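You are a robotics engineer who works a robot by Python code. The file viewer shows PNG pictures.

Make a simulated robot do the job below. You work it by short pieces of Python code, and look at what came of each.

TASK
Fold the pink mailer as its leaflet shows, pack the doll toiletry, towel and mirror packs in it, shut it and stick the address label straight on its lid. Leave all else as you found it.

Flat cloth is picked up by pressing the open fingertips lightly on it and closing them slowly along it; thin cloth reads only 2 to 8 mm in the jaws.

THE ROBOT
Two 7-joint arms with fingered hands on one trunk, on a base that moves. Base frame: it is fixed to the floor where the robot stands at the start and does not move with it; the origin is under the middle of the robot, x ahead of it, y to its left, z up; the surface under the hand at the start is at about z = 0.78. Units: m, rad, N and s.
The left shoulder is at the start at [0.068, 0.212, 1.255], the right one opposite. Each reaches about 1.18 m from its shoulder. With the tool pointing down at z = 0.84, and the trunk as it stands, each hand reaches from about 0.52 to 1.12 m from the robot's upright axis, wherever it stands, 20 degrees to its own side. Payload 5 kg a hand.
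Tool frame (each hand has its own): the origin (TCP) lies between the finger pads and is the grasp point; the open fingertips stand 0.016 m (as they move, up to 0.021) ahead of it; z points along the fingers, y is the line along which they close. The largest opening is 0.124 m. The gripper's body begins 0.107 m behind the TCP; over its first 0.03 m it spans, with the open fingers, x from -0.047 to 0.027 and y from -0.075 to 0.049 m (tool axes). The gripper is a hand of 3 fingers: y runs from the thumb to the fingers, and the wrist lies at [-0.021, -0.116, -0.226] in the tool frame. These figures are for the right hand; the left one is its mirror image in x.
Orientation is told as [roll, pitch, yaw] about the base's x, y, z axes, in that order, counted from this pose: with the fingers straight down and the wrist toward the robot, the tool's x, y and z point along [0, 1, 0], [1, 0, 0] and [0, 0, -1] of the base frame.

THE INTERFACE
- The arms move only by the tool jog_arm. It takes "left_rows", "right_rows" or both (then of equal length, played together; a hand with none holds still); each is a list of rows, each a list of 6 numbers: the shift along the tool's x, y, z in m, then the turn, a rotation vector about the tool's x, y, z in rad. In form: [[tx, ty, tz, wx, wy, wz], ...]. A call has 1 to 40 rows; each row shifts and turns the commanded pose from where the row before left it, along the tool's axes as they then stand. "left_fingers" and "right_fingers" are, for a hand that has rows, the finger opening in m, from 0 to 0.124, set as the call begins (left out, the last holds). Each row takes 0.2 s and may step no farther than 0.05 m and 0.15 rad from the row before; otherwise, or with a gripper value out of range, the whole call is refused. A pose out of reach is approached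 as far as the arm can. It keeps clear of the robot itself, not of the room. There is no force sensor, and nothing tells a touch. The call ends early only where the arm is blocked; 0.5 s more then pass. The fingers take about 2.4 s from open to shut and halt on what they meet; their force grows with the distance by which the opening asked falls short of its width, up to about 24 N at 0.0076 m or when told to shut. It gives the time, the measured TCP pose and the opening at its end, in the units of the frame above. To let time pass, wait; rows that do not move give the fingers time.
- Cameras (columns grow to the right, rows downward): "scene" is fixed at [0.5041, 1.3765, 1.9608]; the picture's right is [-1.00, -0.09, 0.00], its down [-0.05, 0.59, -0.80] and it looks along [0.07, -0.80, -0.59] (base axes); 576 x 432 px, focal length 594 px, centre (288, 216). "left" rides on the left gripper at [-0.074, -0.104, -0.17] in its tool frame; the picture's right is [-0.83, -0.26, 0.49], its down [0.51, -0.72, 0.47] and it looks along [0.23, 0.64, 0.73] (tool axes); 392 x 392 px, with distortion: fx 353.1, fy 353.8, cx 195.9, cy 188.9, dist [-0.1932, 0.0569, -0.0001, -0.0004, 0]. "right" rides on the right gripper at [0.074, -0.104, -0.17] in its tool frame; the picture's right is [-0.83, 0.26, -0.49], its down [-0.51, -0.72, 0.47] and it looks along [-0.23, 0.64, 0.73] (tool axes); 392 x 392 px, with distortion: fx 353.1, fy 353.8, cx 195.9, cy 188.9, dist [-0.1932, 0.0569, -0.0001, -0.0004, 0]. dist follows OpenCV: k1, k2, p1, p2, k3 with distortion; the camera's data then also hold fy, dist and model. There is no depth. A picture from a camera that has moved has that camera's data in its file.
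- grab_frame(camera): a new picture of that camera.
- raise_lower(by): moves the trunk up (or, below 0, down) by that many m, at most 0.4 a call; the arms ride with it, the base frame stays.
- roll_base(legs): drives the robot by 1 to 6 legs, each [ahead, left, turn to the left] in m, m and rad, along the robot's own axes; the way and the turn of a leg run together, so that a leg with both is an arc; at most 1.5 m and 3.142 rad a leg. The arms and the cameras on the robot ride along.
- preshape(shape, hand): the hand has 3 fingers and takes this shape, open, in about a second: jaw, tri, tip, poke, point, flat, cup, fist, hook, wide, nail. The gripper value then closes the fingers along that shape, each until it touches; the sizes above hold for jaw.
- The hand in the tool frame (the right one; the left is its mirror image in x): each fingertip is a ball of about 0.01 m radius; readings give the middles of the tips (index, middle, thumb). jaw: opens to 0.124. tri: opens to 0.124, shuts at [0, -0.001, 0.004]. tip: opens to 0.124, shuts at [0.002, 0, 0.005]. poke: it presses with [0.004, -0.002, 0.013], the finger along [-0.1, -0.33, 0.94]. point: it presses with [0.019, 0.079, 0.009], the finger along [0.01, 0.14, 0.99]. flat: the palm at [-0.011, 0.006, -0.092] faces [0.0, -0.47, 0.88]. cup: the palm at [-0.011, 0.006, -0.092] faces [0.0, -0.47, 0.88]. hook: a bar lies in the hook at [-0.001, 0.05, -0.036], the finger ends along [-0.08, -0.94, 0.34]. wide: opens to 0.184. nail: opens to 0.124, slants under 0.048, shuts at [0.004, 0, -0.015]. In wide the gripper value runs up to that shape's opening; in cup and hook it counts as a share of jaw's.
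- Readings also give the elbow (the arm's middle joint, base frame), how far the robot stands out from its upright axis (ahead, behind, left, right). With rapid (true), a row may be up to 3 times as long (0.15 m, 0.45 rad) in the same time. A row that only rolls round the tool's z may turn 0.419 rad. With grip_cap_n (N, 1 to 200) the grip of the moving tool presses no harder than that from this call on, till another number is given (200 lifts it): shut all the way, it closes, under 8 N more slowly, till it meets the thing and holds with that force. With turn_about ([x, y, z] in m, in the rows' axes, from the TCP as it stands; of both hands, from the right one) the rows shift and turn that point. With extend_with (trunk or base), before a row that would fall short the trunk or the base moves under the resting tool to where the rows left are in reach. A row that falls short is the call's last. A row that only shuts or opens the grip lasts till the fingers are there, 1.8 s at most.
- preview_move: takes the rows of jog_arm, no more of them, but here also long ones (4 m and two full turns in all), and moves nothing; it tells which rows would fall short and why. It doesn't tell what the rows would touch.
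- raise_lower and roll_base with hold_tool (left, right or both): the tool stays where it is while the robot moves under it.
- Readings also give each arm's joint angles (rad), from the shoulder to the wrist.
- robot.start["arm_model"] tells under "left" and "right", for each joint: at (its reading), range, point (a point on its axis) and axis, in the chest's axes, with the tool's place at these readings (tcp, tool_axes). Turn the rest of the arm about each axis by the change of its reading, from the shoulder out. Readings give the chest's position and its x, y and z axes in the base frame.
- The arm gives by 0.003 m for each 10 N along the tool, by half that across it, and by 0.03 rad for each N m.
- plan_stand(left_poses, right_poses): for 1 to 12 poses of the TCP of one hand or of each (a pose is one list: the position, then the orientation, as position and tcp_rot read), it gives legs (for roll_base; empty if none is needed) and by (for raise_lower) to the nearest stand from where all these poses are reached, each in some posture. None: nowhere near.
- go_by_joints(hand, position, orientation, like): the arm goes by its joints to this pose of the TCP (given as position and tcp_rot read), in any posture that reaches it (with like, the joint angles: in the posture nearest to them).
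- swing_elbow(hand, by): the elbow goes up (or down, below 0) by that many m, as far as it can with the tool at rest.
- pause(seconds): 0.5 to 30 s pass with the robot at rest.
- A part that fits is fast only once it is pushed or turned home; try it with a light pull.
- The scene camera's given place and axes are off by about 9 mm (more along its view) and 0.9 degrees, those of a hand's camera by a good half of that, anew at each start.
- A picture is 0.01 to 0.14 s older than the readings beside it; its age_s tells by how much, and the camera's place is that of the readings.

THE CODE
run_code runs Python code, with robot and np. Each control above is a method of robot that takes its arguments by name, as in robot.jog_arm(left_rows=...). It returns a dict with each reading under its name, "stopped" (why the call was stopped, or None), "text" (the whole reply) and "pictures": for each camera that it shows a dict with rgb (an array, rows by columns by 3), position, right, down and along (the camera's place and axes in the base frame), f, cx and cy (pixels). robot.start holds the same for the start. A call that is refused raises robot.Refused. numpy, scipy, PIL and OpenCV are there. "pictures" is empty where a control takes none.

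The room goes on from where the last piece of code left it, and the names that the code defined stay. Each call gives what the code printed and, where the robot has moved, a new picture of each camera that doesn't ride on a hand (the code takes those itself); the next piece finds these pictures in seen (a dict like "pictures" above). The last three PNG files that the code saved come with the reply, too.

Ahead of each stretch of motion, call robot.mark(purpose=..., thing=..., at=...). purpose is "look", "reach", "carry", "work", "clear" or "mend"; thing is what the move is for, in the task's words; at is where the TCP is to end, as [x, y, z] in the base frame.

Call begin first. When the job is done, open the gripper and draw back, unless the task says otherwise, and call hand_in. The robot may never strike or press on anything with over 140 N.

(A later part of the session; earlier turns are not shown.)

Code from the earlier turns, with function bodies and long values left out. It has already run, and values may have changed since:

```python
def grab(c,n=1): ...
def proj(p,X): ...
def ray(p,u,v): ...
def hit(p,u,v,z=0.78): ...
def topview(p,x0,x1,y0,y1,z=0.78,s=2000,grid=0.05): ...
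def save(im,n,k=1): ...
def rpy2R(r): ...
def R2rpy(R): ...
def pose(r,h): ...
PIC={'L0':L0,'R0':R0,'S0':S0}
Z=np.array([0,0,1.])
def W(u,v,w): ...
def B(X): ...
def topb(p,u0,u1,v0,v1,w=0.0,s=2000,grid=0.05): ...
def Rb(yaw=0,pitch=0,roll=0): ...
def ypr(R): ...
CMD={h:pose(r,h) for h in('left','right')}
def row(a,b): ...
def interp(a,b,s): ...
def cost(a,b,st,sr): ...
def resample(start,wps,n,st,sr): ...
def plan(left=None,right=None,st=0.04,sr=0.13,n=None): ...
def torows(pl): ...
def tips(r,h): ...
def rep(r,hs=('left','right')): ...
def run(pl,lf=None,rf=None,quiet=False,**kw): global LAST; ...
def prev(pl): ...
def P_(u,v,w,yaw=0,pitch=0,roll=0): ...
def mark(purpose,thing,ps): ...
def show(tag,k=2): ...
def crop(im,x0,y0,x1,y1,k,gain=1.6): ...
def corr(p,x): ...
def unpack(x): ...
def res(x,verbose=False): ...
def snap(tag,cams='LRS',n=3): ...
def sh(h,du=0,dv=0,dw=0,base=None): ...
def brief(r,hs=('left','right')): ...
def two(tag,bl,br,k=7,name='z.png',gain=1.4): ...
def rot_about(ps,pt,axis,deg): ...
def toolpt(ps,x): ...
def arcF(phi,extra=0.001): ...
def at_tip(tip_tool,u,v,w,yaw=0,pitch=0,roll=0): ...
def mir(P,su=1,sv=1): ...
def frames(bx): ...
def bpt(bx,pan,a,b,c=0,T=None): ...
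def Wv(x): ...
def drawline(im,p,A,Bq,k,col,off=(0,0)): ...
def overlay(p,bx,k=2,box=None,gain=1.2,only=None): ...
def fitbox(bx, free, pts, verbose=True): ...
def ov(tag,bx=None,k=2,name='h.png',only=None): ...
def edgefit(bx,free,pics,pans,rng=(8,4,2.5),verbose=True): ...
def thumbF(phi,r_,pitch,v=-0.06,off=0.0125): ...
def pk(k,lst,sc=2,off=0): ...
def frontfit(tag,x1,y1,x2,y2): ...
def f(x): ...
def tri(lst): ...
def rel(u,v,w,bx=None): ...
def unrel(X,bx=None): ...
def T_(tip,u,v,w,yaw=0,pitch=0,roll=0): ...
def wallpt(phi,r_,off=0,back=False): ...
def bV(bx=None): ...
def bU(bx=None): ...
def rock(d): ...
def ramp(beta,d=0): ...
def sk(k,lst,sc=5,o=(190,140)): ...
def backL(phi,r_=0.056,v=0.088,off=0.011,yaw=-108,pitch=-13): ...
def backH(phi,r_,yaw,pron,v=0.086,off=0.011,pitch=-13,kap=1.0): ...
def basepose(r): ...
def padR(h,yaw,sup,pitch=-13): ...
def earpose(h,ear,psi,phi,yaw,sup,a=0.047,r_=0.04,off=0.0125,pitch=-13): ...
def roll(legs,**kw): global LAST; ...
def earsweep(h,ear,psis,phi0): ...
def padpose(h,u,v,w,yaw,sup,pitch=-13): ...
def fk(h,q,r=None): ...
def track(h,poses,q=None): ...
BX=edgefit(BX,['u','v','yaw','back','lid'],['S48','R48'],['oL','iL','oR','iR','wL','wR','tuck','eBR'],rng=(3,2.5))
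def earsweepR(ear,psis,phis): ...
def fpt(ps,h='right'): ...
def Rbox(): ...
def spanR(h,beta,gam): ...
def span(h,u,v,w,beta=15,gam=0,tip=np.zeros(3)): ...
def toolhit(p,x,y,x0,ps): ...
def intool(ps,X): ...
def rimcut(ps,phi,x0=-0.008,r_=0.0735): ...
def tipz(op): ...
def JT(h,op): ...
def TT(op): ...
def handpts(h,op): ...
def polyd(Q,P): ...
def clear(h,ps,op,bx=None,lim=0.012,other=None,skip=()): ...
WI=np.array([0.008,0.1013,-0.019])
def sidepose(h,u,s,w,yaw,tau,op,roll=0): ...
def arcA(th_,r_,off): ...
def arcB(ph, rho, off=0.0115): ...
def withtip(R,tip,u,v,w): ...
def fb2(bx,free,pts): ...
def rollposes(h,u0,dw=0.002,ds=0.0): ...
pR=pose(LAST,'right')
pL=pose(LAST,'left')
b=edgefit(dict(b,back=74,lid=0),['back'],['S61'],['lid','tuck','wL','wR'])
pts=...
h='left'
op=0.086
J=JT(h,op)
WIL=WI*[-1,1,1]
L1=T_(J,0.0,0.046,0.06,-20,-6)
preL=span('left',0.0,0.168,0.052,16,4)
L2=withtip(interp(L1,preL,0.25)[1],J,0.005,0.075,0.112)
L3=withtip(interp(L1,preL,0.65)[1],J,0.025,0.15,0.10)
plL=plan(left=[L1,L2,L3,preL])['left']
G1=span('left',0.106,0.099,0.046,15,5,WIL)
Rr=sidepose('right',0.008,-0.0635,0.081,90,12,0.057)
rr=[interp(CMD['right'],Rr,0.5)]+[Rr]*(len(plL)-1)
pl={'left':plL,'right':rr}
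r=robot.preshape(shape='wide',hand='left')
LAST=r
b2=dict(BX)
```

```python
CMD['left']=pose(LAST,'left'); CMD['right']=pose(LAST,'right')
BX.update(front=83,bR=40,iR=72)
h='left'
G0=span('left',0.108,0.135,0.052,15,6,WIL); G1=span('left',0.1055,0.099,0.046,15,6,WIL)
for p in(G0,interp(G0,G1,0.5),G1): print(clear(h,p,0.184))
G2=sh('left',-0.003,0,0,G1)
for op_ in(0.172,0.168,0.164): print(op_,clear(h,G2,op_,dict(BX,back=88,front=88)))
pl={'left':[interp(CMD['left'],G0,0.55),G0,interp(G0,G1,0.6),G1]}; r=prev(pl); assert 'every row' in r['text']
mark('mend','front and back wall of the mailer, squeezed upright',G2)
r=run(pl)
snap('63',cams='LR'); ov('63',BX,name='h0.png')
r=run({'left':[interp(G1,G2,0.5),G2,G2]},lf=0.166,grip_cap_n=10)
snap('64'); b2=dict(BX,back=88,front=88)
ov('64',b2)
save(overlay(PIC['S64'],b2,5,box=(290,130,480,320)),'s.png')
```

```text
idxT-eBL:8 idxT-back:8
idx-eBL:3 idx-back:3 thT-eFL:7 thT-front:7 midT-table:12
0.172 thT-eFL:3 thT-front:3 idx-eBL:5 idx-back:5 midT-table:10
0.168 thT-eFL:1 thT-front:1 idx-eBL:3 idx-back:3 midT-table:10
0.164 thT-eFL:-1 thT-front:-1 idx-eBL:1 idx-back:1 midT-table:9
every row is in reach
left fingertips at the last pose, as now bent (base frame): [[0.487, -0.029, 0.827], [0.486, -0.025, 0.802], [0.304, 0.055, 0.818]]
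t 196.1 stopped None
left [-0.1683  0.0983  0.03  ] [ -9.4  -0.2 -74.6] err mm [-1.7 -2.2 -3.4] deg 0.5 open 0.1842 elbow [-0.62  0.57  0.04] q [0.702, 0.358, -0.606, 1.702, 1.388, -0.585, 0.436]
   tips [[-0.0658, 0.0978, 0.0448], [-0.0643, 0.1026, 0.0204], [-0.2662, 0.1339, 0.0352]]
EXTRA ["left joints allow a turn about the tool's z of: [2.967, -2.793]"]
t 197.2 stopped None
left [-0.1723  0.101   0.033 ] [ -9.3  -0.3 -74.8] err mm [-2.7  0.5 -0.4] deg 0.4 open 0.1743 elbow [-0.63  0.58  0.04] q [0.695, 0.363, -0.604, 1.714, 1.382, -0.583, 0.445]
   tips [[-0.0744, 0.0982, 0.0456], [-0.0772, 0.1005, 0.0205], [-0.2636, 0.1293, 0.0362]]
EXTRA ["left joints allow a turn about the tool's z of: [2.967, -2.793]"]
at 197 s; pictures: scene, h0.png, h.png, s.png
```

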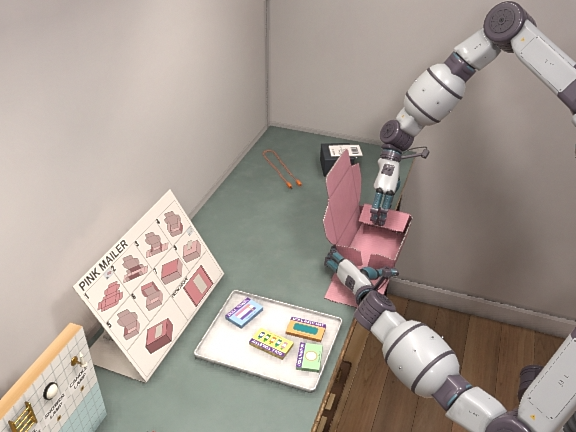

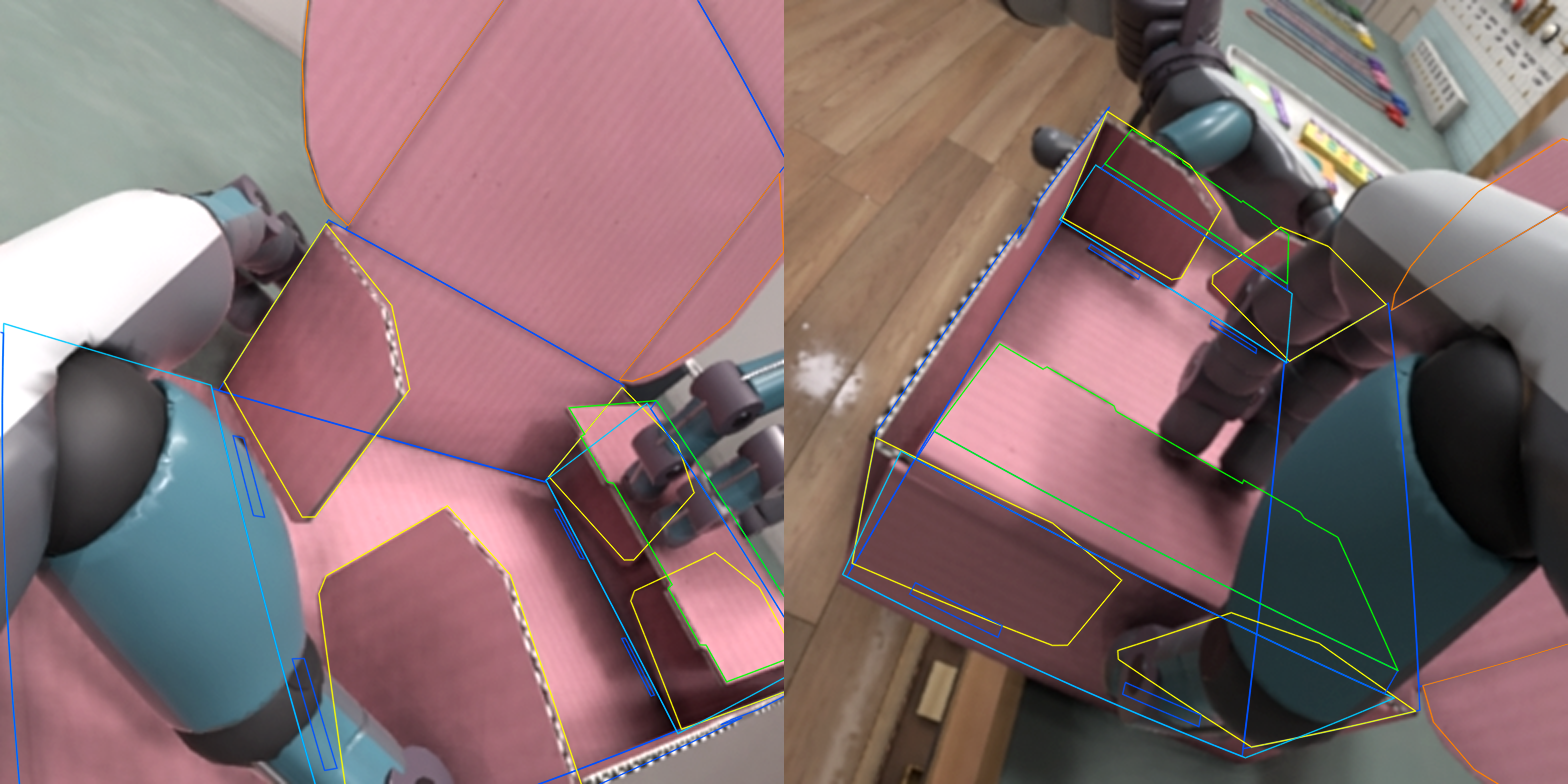

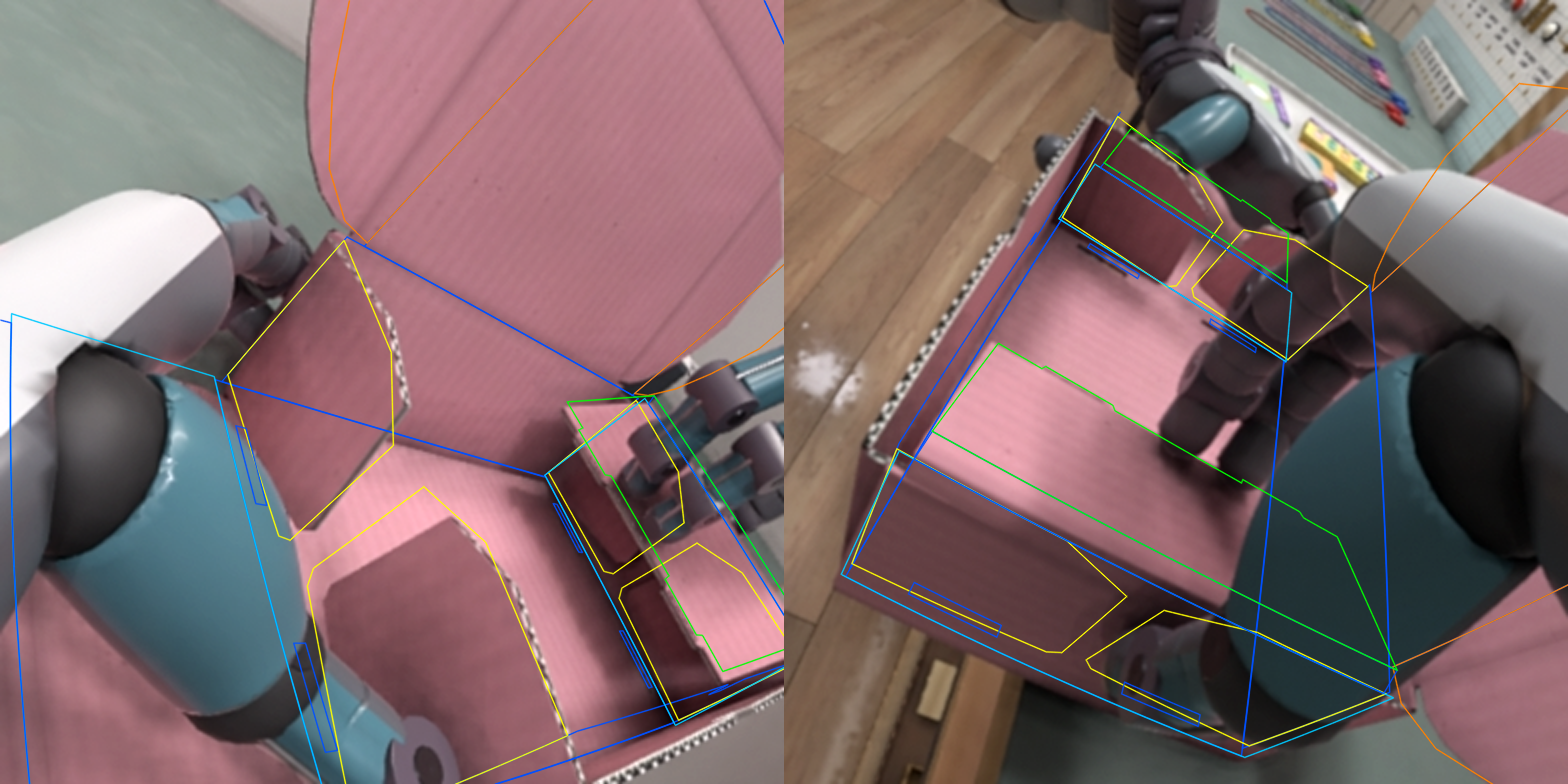

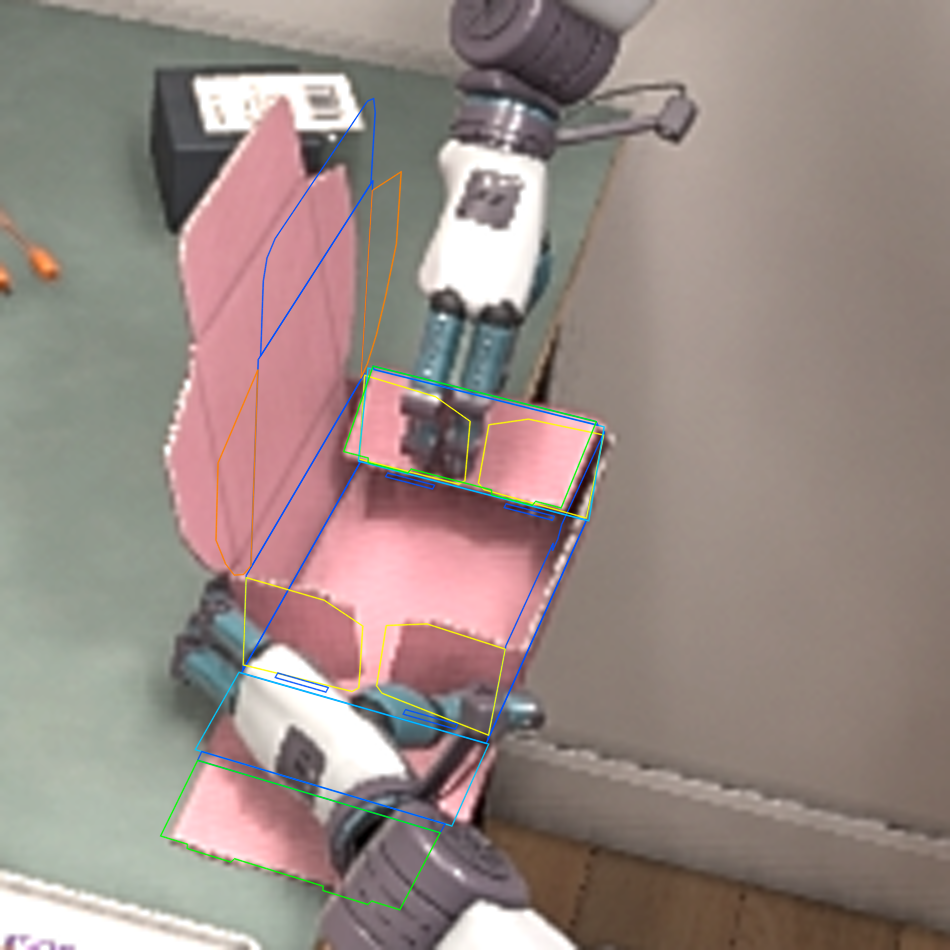

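```python
snap('65',n=4)
b2=dict(BX,yaw=-2.3,u=-0.179,back=77,front=82)
b2=edgefit(b2,['u','v','yaw','back'],['S65','L65'],['lid','tuck','wL','wR','oL','iL'])
save(np.hstack([overlay(PIC['L65'],b2,2,gain=1.5),overlay(PIC['R65'],b2,2,gain=1.5)]),'h.png')
save(np.hstack([crop(PIC['R65']['rgb'],110,0,250,140,6,1.6),crop(PIC['L65']['rgb'],70,70,210,210,6,1.6)]),'a.png')
pL=pose(LAST,'left'); print(LAST['left_fingertips'])
print(unrel(B(pL[0]+np.array(LAST['left_fingertips'])@pL[1].T),b2).round(4))
print(clear('left',pL,0.172,b2))
```

```text
{'u': -0.178, 'v': 0.0085, 'yaw': -3.0118, 'back': 77.3054} n 103 med res 0.44
[[-0.0083, 0.0971, -0.0158], [0.0164, 0.0938, -0.011], [-0.0001, -0.0947, -0.0137]]
[[ 0.0988  0.095   0.0456]
 [ 0.0958  0.0971  0.0205]
 [-0.0918  0.1161  0.0362]]
idx-back:-3 idx-eBL:-3 thT-eFL:0 thT-front:0 midT-table:10 idx-lid:11 idx-wL:11
at 197 s; pictures: h.png, a.png
```

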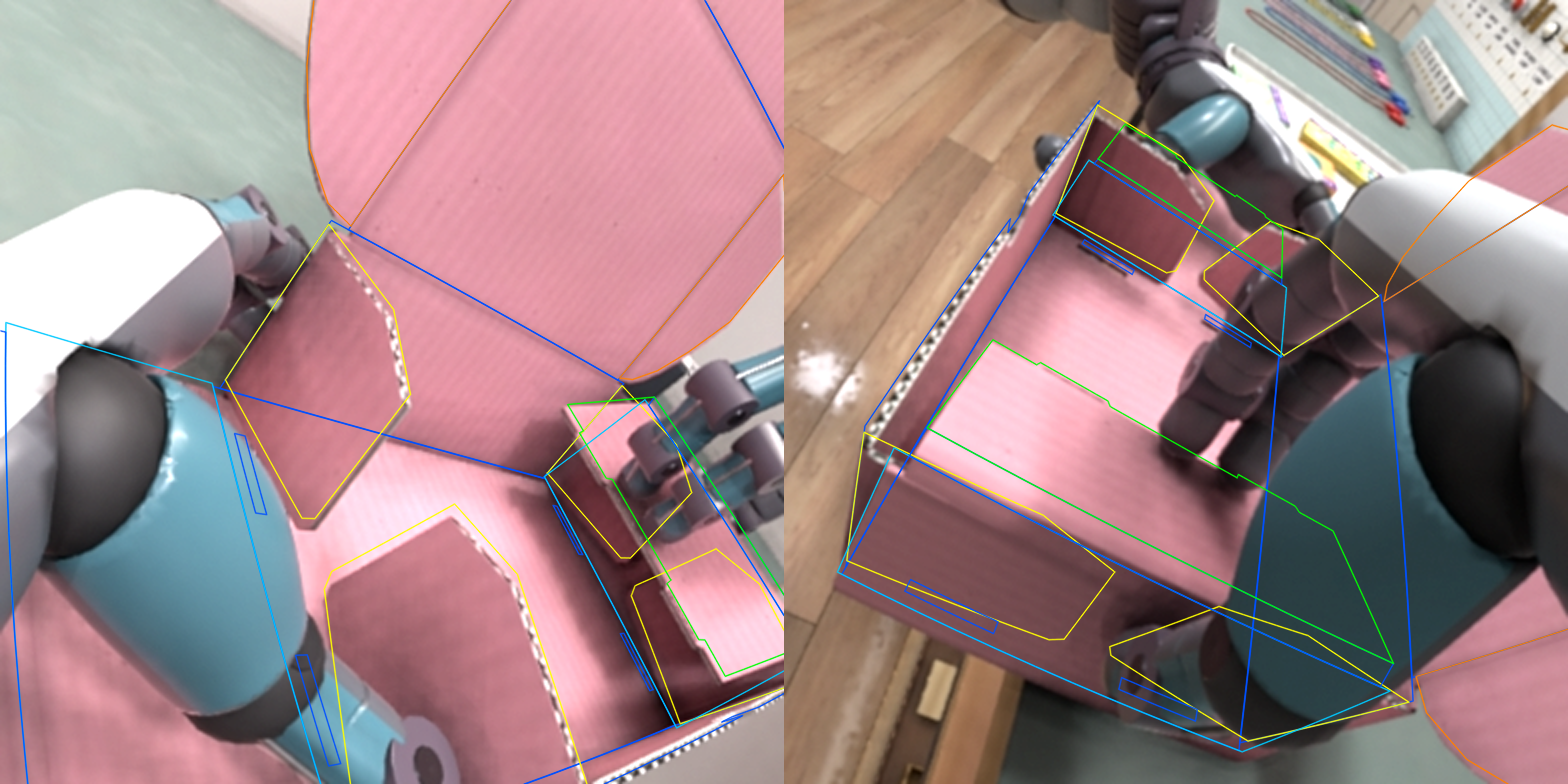

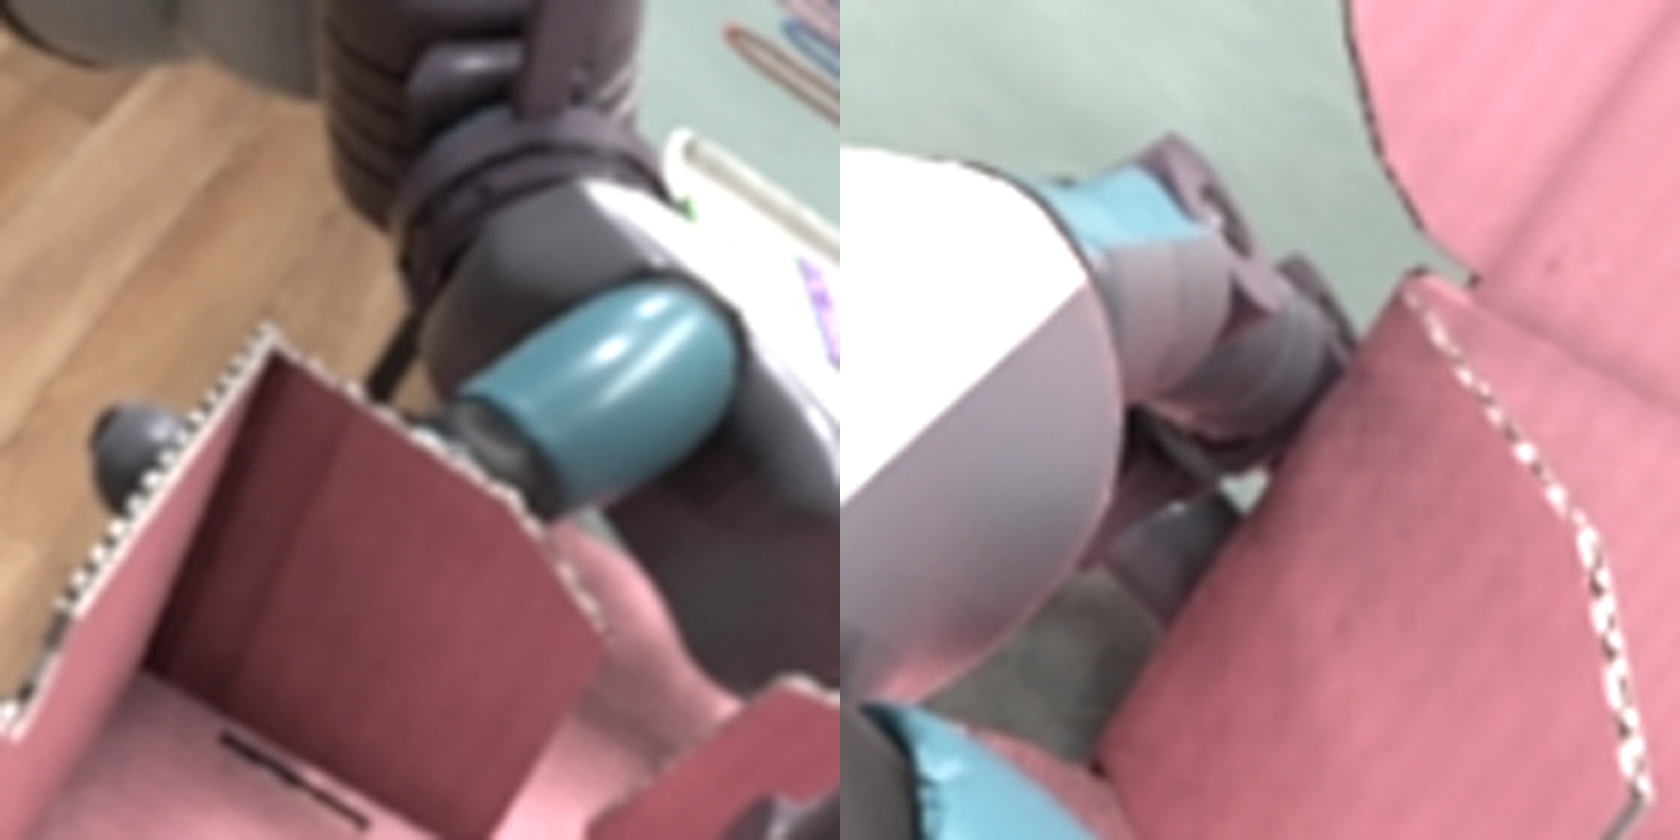

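```python
BX.update(u=-0.178,v=0.0078,yaw=-3.0,back=77,front=82)
pR=pose(LAST,'right'); tt=toolpt(pR,TT(0.057)) if False else pR[0]+pR[1]@TT(0.057)
R2=Rb(90+BX['yaw'],-21,0); up=(tt-R2@TT(0.057)+0.001*Z,R2)
print(np.round(unrel(B(up[0]+up[1]@JT('right',0.057))),4),np.round(row(CMD['right'],up),4))
pl={'right':[interp(CMD['right'],up,0.5),up,up]}; r=prev(pl); assert 'every row' in r['text']
mark('mend','right inner wall of the mailer, eased off the back ear',up)
r=run(pl); print(r['left_fingertips'],r['left_opening'])
snap('66',n=4)
b2=edgefit(dict(BX,back=82),['u','v','yaw','back'],['S66','L66'],['lid','tuck','wL','wR','oL','iL'],rng=(12,6,3))
b2.update(bR=40,iR=55)
ov('66',b2)
save(overlay(PIC['S66'],b2,5,box=(290,130,480,320)),'s.png')
```

```text
[ 0.0091 -0.0558  0.0886] [ 0.0004 -0.0012 -0.0079 -0.2045  0.0029 -0.0145]
every row is in reach
right fingertips at the last pose, as now bent (base frame): [[0.337, -0.139, 0.868], [0.359, -0.147, 0.868], [0.323, -0.212, 0.841]]
t 198.4 stopped None
right [-0.1759 -0.0846  0.0771] [ 87.1 -21.    0.1] err mm [ 1.9  1.  -2. ] deg 0.1 open 0.0579 elbow [-0.45 -0.36  0.58] q [-0.682, 2.258, 0.314, 1.621, 0.307, 0.871, 0.846]
   tips [[-0.1829, -0.0468, 0.0863], [-0.1583, -0.0471, 0.0866], [-0.1778, -0.1204, 0.0598]]
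EXTRA ["right joints allow a turn about the tool's z of: [4.363, -6.283]"]
[[-0.0075, 0.0937, -0.0146], [0.0158, 0.0915, -0.0111], [0.0, -0.0929, -0.0117]] 0.1718
{'u': -0.1782, 'v': 0.0078, 'yaw': -2.3093, 'back': 79.0868} n 106 med res 0.34
at 198 s; pictures: scene, h.png, s.png
```

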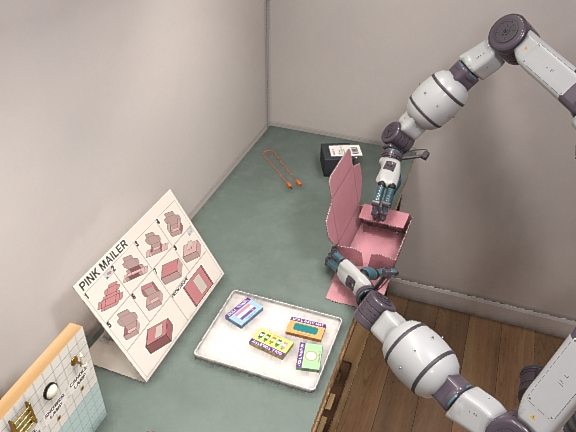

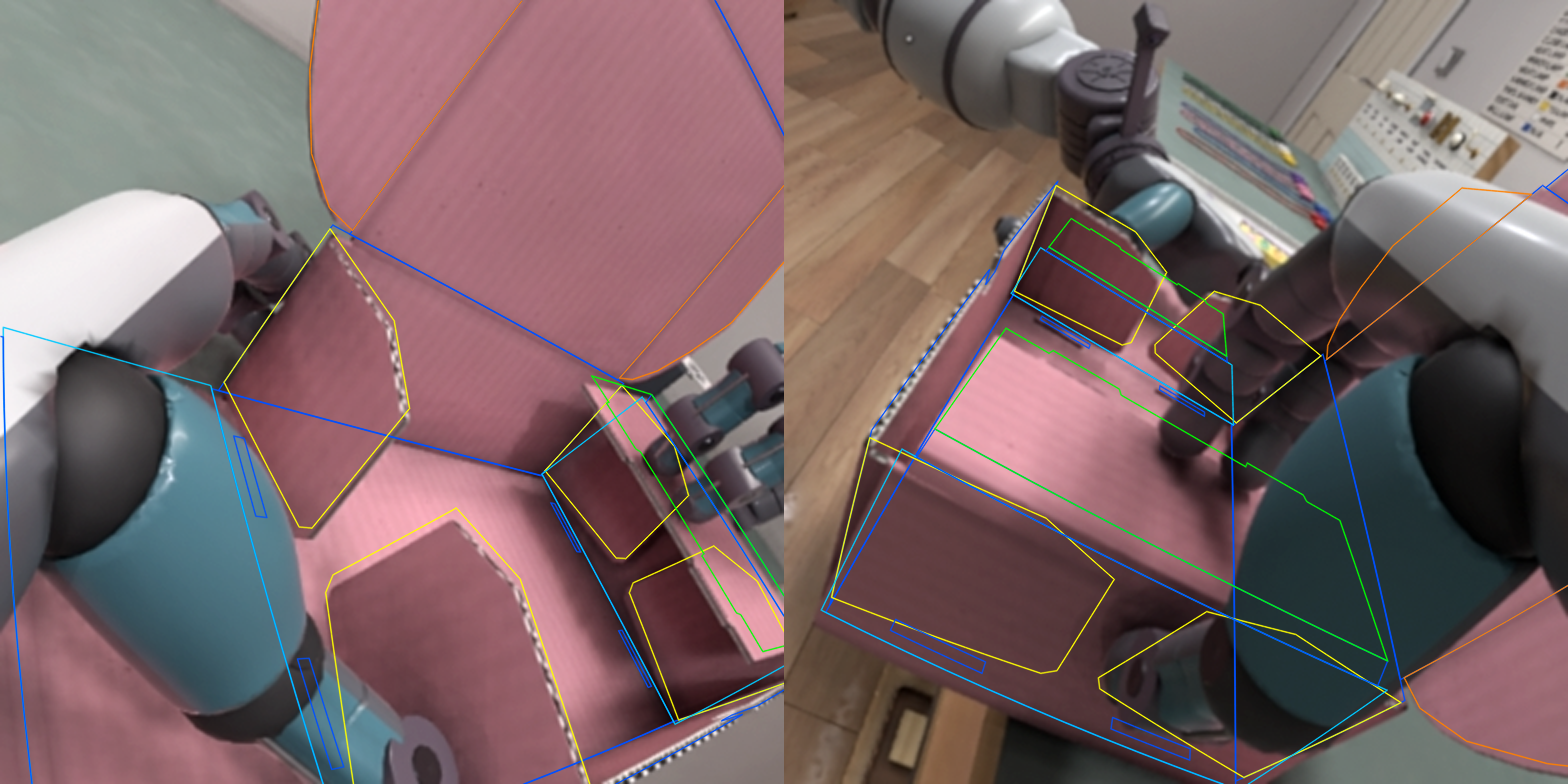

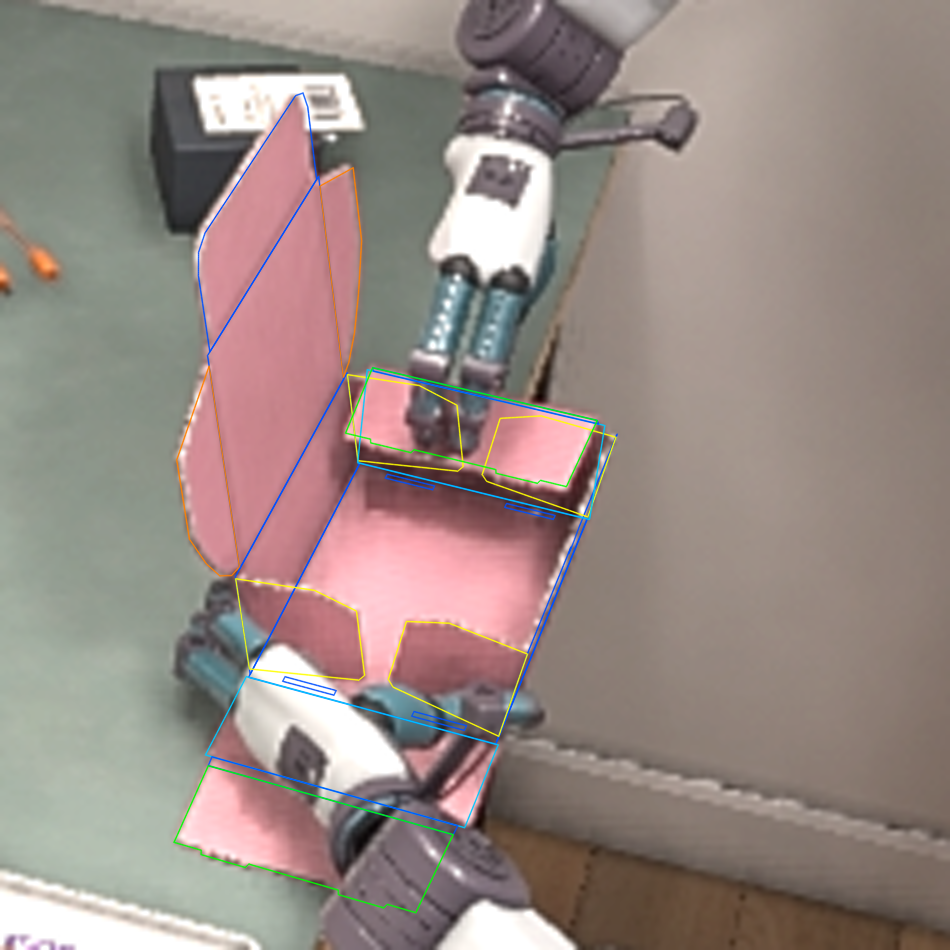

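```python
BX.update(b2); 
G3=sh('left',-0.001,0.002,0)
mark('mend','front and back wall of the mailer, squeezed upright',G3)
r=run({'left':[G3,G3,G3]},lf=0.154); print(r['left_fingertips'])
snap('67',n=4)
b2=edgefit(dict(BX,back=87),['u','v','yaw','back'],['S67','L67'],['lid','tuck','wL','wR','oL','iL'],rng=(12,6,3))
b2.update(bR=40,iR=58,front=87)
ov('67',b2)
save(overlay(PIC['S67'],b2,5,box=(290,130,480,320)),'s.png')
```

```text
t 199.2 stopped None
left [-0.1747  0.1017  0.0326] [ -9.4  -0.2 -74.8] err mm [-4.1 -0.9 -0.8] deg 0.3 open 0.1717 elbow [-0.62  0.58  0.04] q [0.691, 0.367, -0.602, 1.719, 1.382, -0.583, 0.445]
   tips [[-0.0803, 0.0983, 0.044], [-0.082, 0.1013, 0.0205], [-0.2645, 0.128, 0.0354]]
EXTRA ["left joints allow a turn about the tool's z of: [3.142, -2.793]"]
[[-0.0075, 0.0937, -0.0146], [0.0158, 0.0915, -0.0111], [0.0, -0.0929, -0.0117]]
{'u': -0.1788, 'v': 0.0082, 'yaw': -1.955, 'back': 79.8358} n 104 med res 0.34
at 199 s; pictures: scene, h.png, s.png
```

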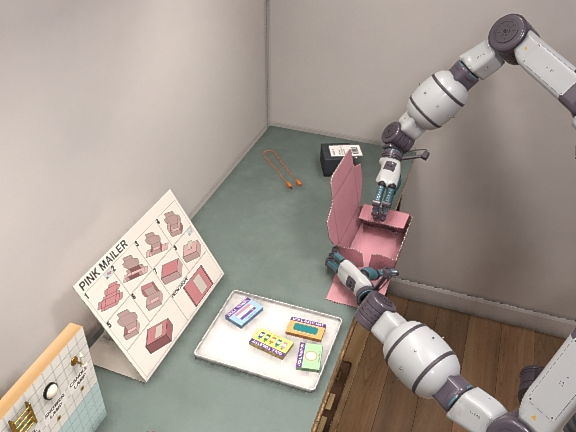

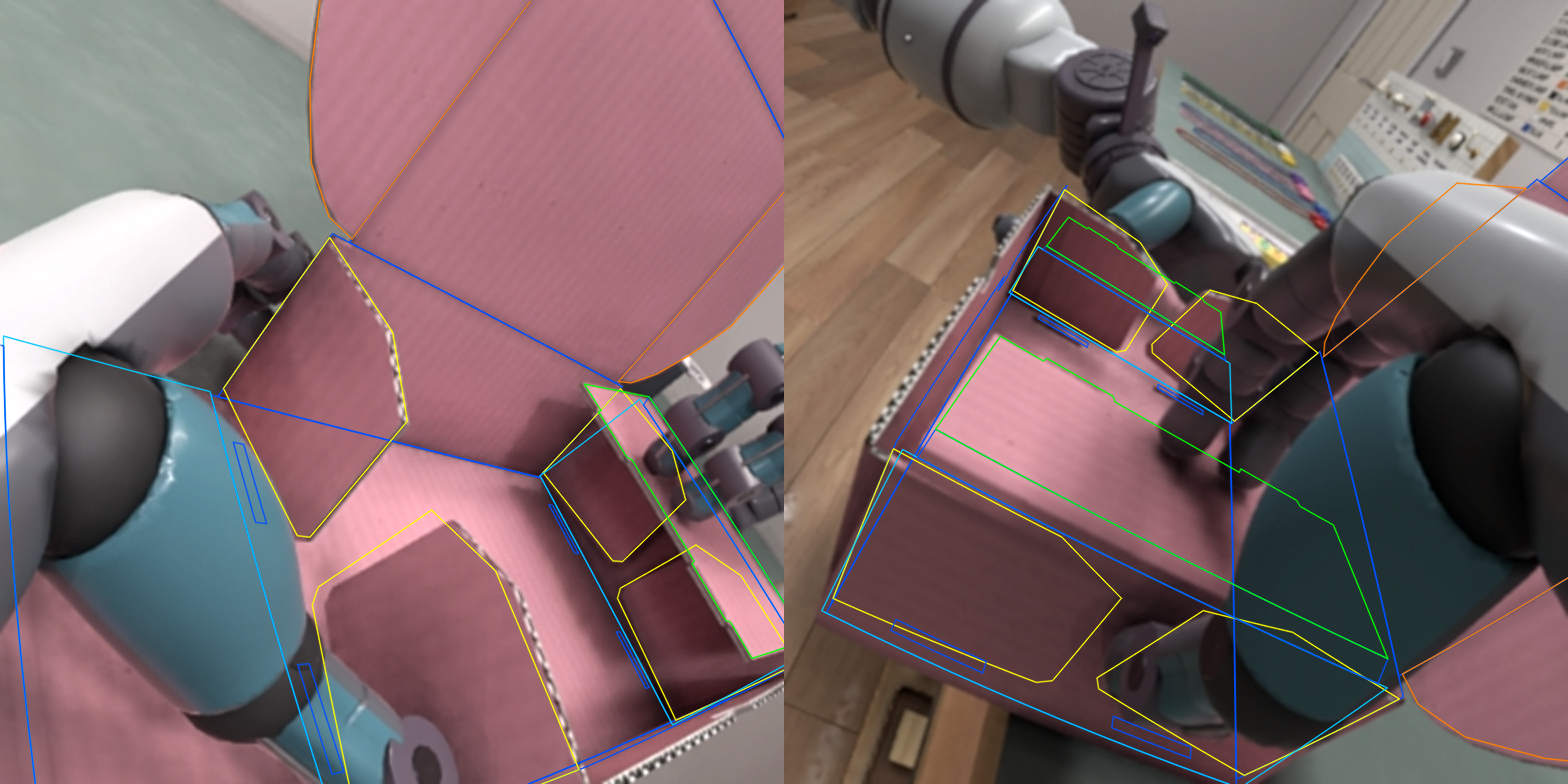

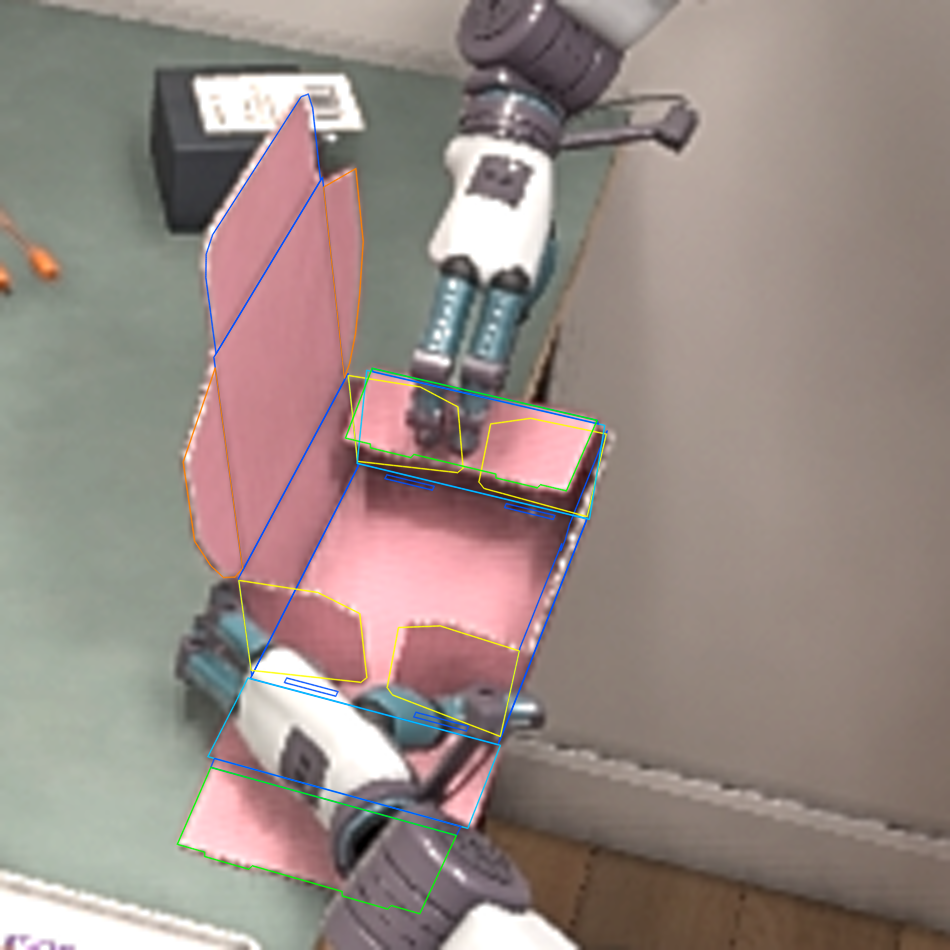

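```python
BX.update(b2); BX['front']=83
G3=CMD['left']
r=run({'left':[G3]},lf=0.178); print(r['left_fingertips'])
r=run({'left':[G3]},lf=0.152,grip_cap_n=14); print(r['left_fingertips'])
snap('68',n=4)
b2=edgefit(dict(BX,back=85),['u','v','yaw','back'],['S68','L68'],['lid','tuck','wL','wR','oL','iL'],rng=(12,6,3))
b2.update(bR=40,iR=58,front=87)
ov('68',b2)
save(overlay(PIC['S68'],b2,5,box=(290,130,480,320)),'s.png')
```

```text
t 200.6 stopped None
left [-0.1746  0.1013  0.0327] [ -9.4  -0.2 -74.8] err mm [-4.  -1.2 -0.7] deg 0.3 open 0.1777 elbow [-0.62  0.58  0.04] q [0.691, 0.367, -0.602, 1.717, 1.382, -0.585, 0.445]
   tips [[-0.077, 0.0982, 0.045], [-0.0755, 0.1035, 0.0212], [-0.2688, 0.1335, 0.0367]]
EXTRA ["left joints allow a turn about the tool's z of: [3.142, -2.793]"]
[[-0.0082, 0.0969, -0.0156], [0.0162, 0.0974, -0.0147], [0.0001, -0.0982, -0.0169]]
t 201.9 stopped None
left [-0.1747  0.1018  0.0328] [ -9.4  -0.2 -74.8] err mm [-4.2 -0.8 -0.6] deg 0.3 open 0.1679 elbow [-0.62  0.58  0.04] q [0.691, 0.367, -0.602, 1.719, 1.382, -0.583, 0.445]
   tips [[-0.0832, 0.0954, 0.045], [-0.0867, 0.098, 0.0193], [-0.2642, 0.1272, 0.0355]]
EXTRA ["left joints allow a turn about the tool's z of: [3.142, -2.793]"]
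[[-0.0092, 0.0914, -0.0115], [0.0161, 0.0874, -0.0067], [-0.0001, -0.0924, -0.0109]]
{'u': -0.179, 'v': 0.0074, 'yaw': -1.5149, 'back': 82.6879} n 110 med res 0.33
at 202 s; pictures: scene, h.png, s.png
```

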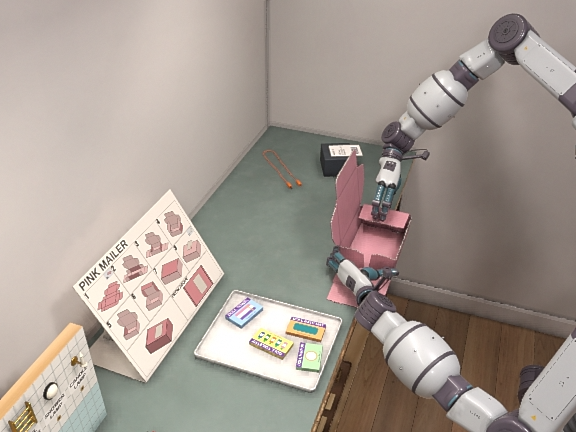

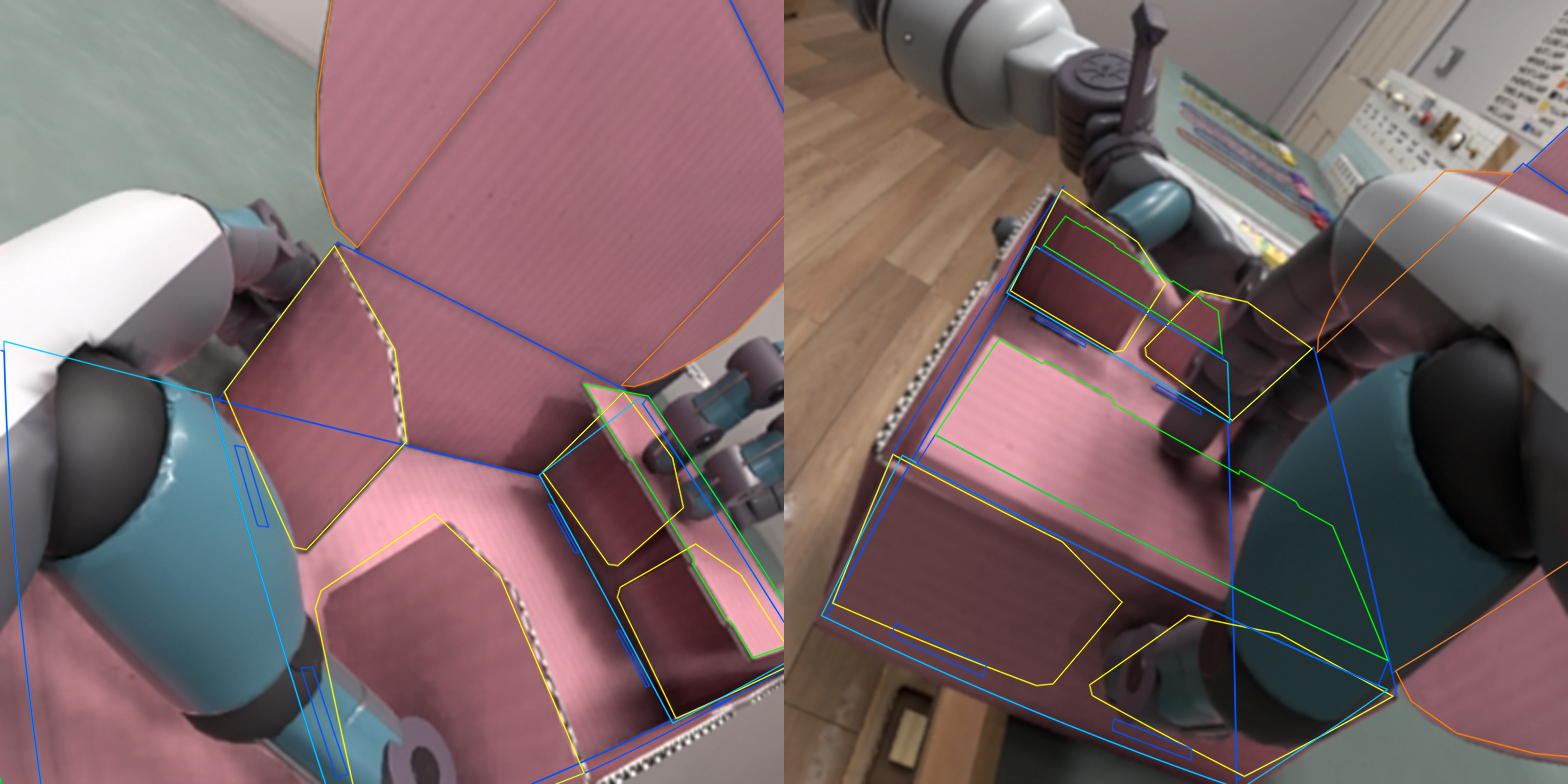

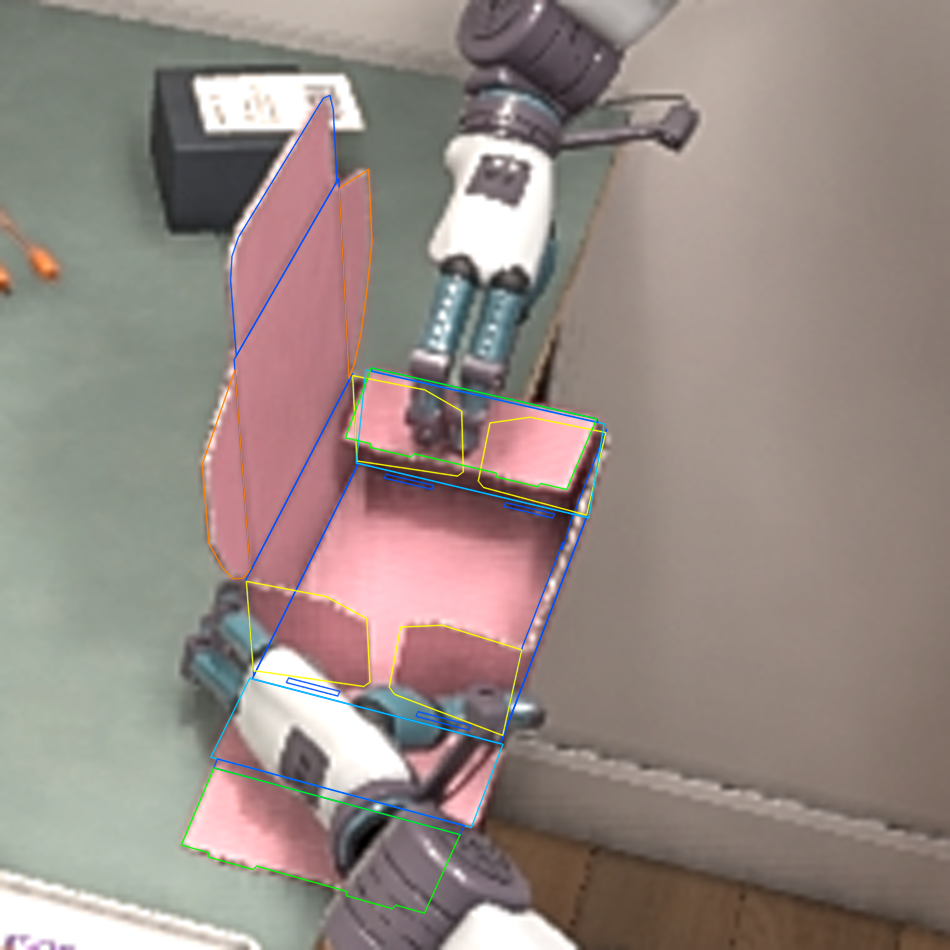

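```python
BX.update(b2); BX['front']=85
h='right'
pR=pose(LAST,'right'); print('tips now',unrel(B(pR[0]+np.array(LAST['right_fingertips'])@pR[1].T)).round(4))
def rp(ph,rho,tau,op,u0=0.006,dw=0.002,ds=0,h='right'):
    s,w=arcB(ph,rho); return sidepose(h,u0,s+ds,w+dw,90,tau,op)
a1=rp(108,0.052,21,0.057); a2=rp(118,0.052,19,0.057)
for p in(a1,a2): print(np.round(unrel(B(p[0]+p[1]@JT(h,0.057))),3),np.round(unrel(B(p[0]+p[1]@TT(0.057))),3))
pl={'right':[a1,a2,a2],'left':[CMD['left']]*3}; r=prev(pl); assert 'every row' in r['text']
mark('work','roll the right inner wall of the mailer down against the ears',a2)
r=run(pl,lf=0.150,grip_cap_n=200); print(r['left_fingertips'],r['right_fingertips'])
snap('69',n=4)
b2=edgefit(dict(BX,back=85),['u','v','yaw','back'],['S69','L69'],['lid','tuck','wL','wR','oL','iL'],rng=(12,6,3))
b2.update(bR=55,iR=63,front=87)
ov('69',b2)
```

```text
tips now [[-0.0023 -0.0543  0.0866]
 [ 0.0228 -0.0539  0.0869]
 [ 0.0042 -0.1277  0.0593]]
[ 0.006 -0.057  0.076] [ 0.002 -0.13   0.049]
[ 0.006 -0.059  0.066] [ 0.002 -0.132  0.042]
every row is in reach
left fingertips at the last pose, as now bent (base frame): [[0.473, -0.029, 0.825], [0.471, -0.025, 0.8], [0.306, 0.049, 0.816]]
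right fingertips at the last pose, as now bent (base frame): [[0.333, -0.142, 0.846], [0.357, -0.148, 0.846], [0.321, -0.215, 0.822]]
t 203.7 stopped None
right [-0.1806 -0.0884  0.0585] [ 88.3 -19.1  -0.3] err mm [-1.   0.6  0.4] deg 0.4 open 0.0569 elbow [-0.44 -0.36  0.57] q [-0.71, 2.274, 0.312, 1.614, 0.291, 0.853, 0.826]
   tips [[-0.1883, -0.0505, 0.0664], [-0.1629, -0.0515, 0.066], [-0.1821, -0.1247, 0.0416]]
left [-0.1749  0.1014  0.0326] [ -9.5  -0.2 -74.8] err mm [-4.3 -1.1 -0.8] deg 0.3 open 0.1671 elbow [-0.62  0.58  0.04] q [0.693, 0.367, -0.602, 1.717, 1.384, -0.585, 0.443]
   tips [[-0.084, 0.0933, 0.0446], [-0.0869, 0.0975, 0.0191], [-0.2635, 0.1267, 0.0348]]
EXTRA ["left joints allow a turn about the tool's z of: [3.142, -2.793]", "right joints allow a turn about the tool's z of: [4.189, -6.283]"]
[[-0.0095, 0.091, -0.0099], [0.0161, 0.0874, -0.0067], [0.0003, -0.0916, -0.0105]] [[0.0089, 0.0382, 0.0048], [-0.0165, 0.0378, 0.0052], [0.0004, -0.0399, 0.0041]]
{'u': -0.1791, 'v': 0.0061, 'yaw': -1.3429, 'back': 82.8821} n 111 med res 0.31
at 204 s; pictures: scene, h.png
```

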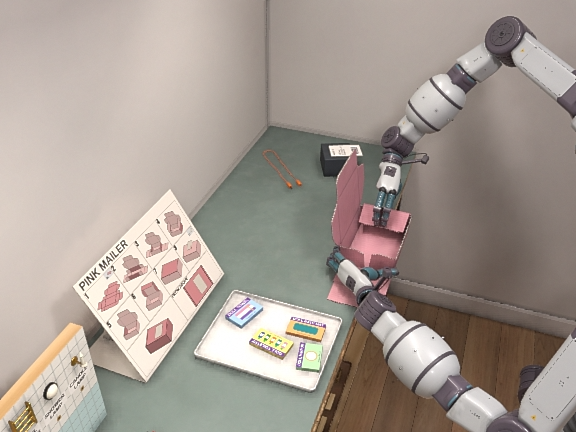

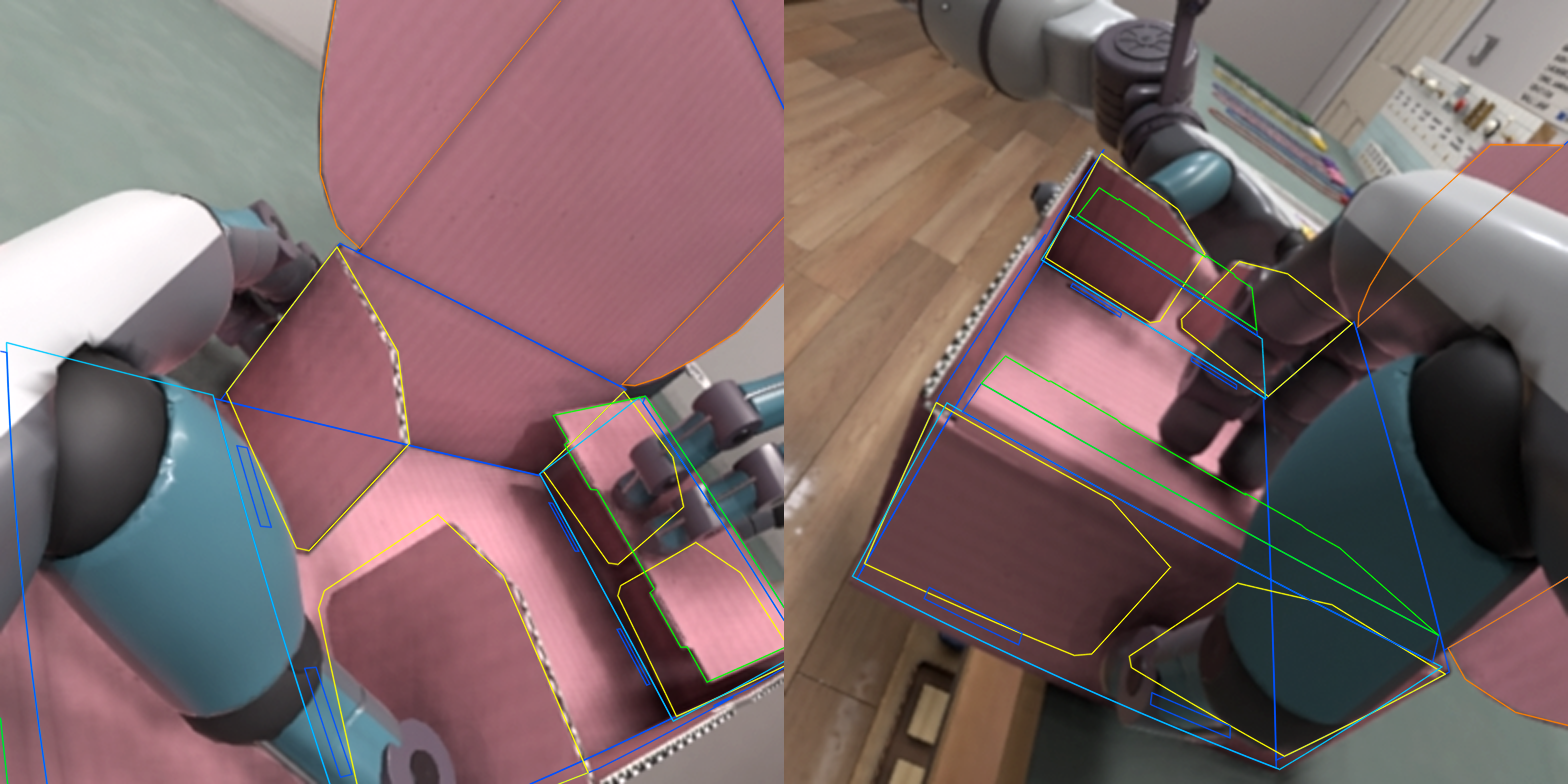

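```python
BX.update(b2); BX['front']=85
a1=rp(132,0.05,14,0.046); a2=rp(145,0.048,9,0.035)
for p,o in((a1,0.046),(a2,0.035)): print(np.round(unrel(B(p[0]+p[1]@JT(h,o))),3),np.round(unrel(B(p[0]+p[1]@TT(o))),3))
pl={'right':[a1,a2]}; r=prev(pl); assert 'every row' in r['text']
mark('work','roll the right inner wall of the mailer down against the ears',a2)
r=run(pl,rf=0.035); print(r['left_fingertips'],r['right_fingertips'])
snap('70',n=4)
b2=edgefit(dict(BX),['u','v','yaw','back'],['S70','L70'],['lid','tuck','wL','wR','oL','iL'],rng=(12,6,3))
b2.update(bR=68,iR=77,front=86)
ov('70',b2)
```

```text
[ 0.006 -0.065  0.055] [ 0.002 -0.129  0.04 ]
[ 0.006 -0.072  0.046] [ 0.002 -0.127  0.039]
every row is in reach
right fingertips at the last pose, as now bent (base frame): [[0.332, -0.146, 0.828], [0.356, -0.153, 0.828], [0.319, -0.223, 0.817]]
t 204.6 stopped None
right [-0.1799 -0.0934  0.0463] [88.7 -8.9 -0.2] err mm [-0.5  0.6 -0.3] deg 0.2 open 0.0466 elbow [-0.42 -0.32  0.6 ] q [-0.651, 2.367, 0.23, 1.66, 0.243, 0.724, 0.89]
   tips [[-0.1876, -0.0611, 0.046], [-0.1628, -0.0603, 0.0465], [-0.1802, -0.1238, 0.0387]]
EXTRA ["right joints allow a turn about the tool's z of: [3.491, -6.283]"]
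[[-0.0095, 0.091, -0.0099], [0.0161, 0.0874, -0.0067], [0.0003, -0.0916, -0.0105]] [[0.0084, 0.0317, 0.0052], [-0.0163, 0.0331, 0.005], [-0.0004, -0.0312, 0.0028]]
{'u': -0.1787, 'v': 0.0052, 'yaw': -0.9882, 'back': 82.9518} n 109 med res 0.33
at 205 s; pictures: scene, h.png
```

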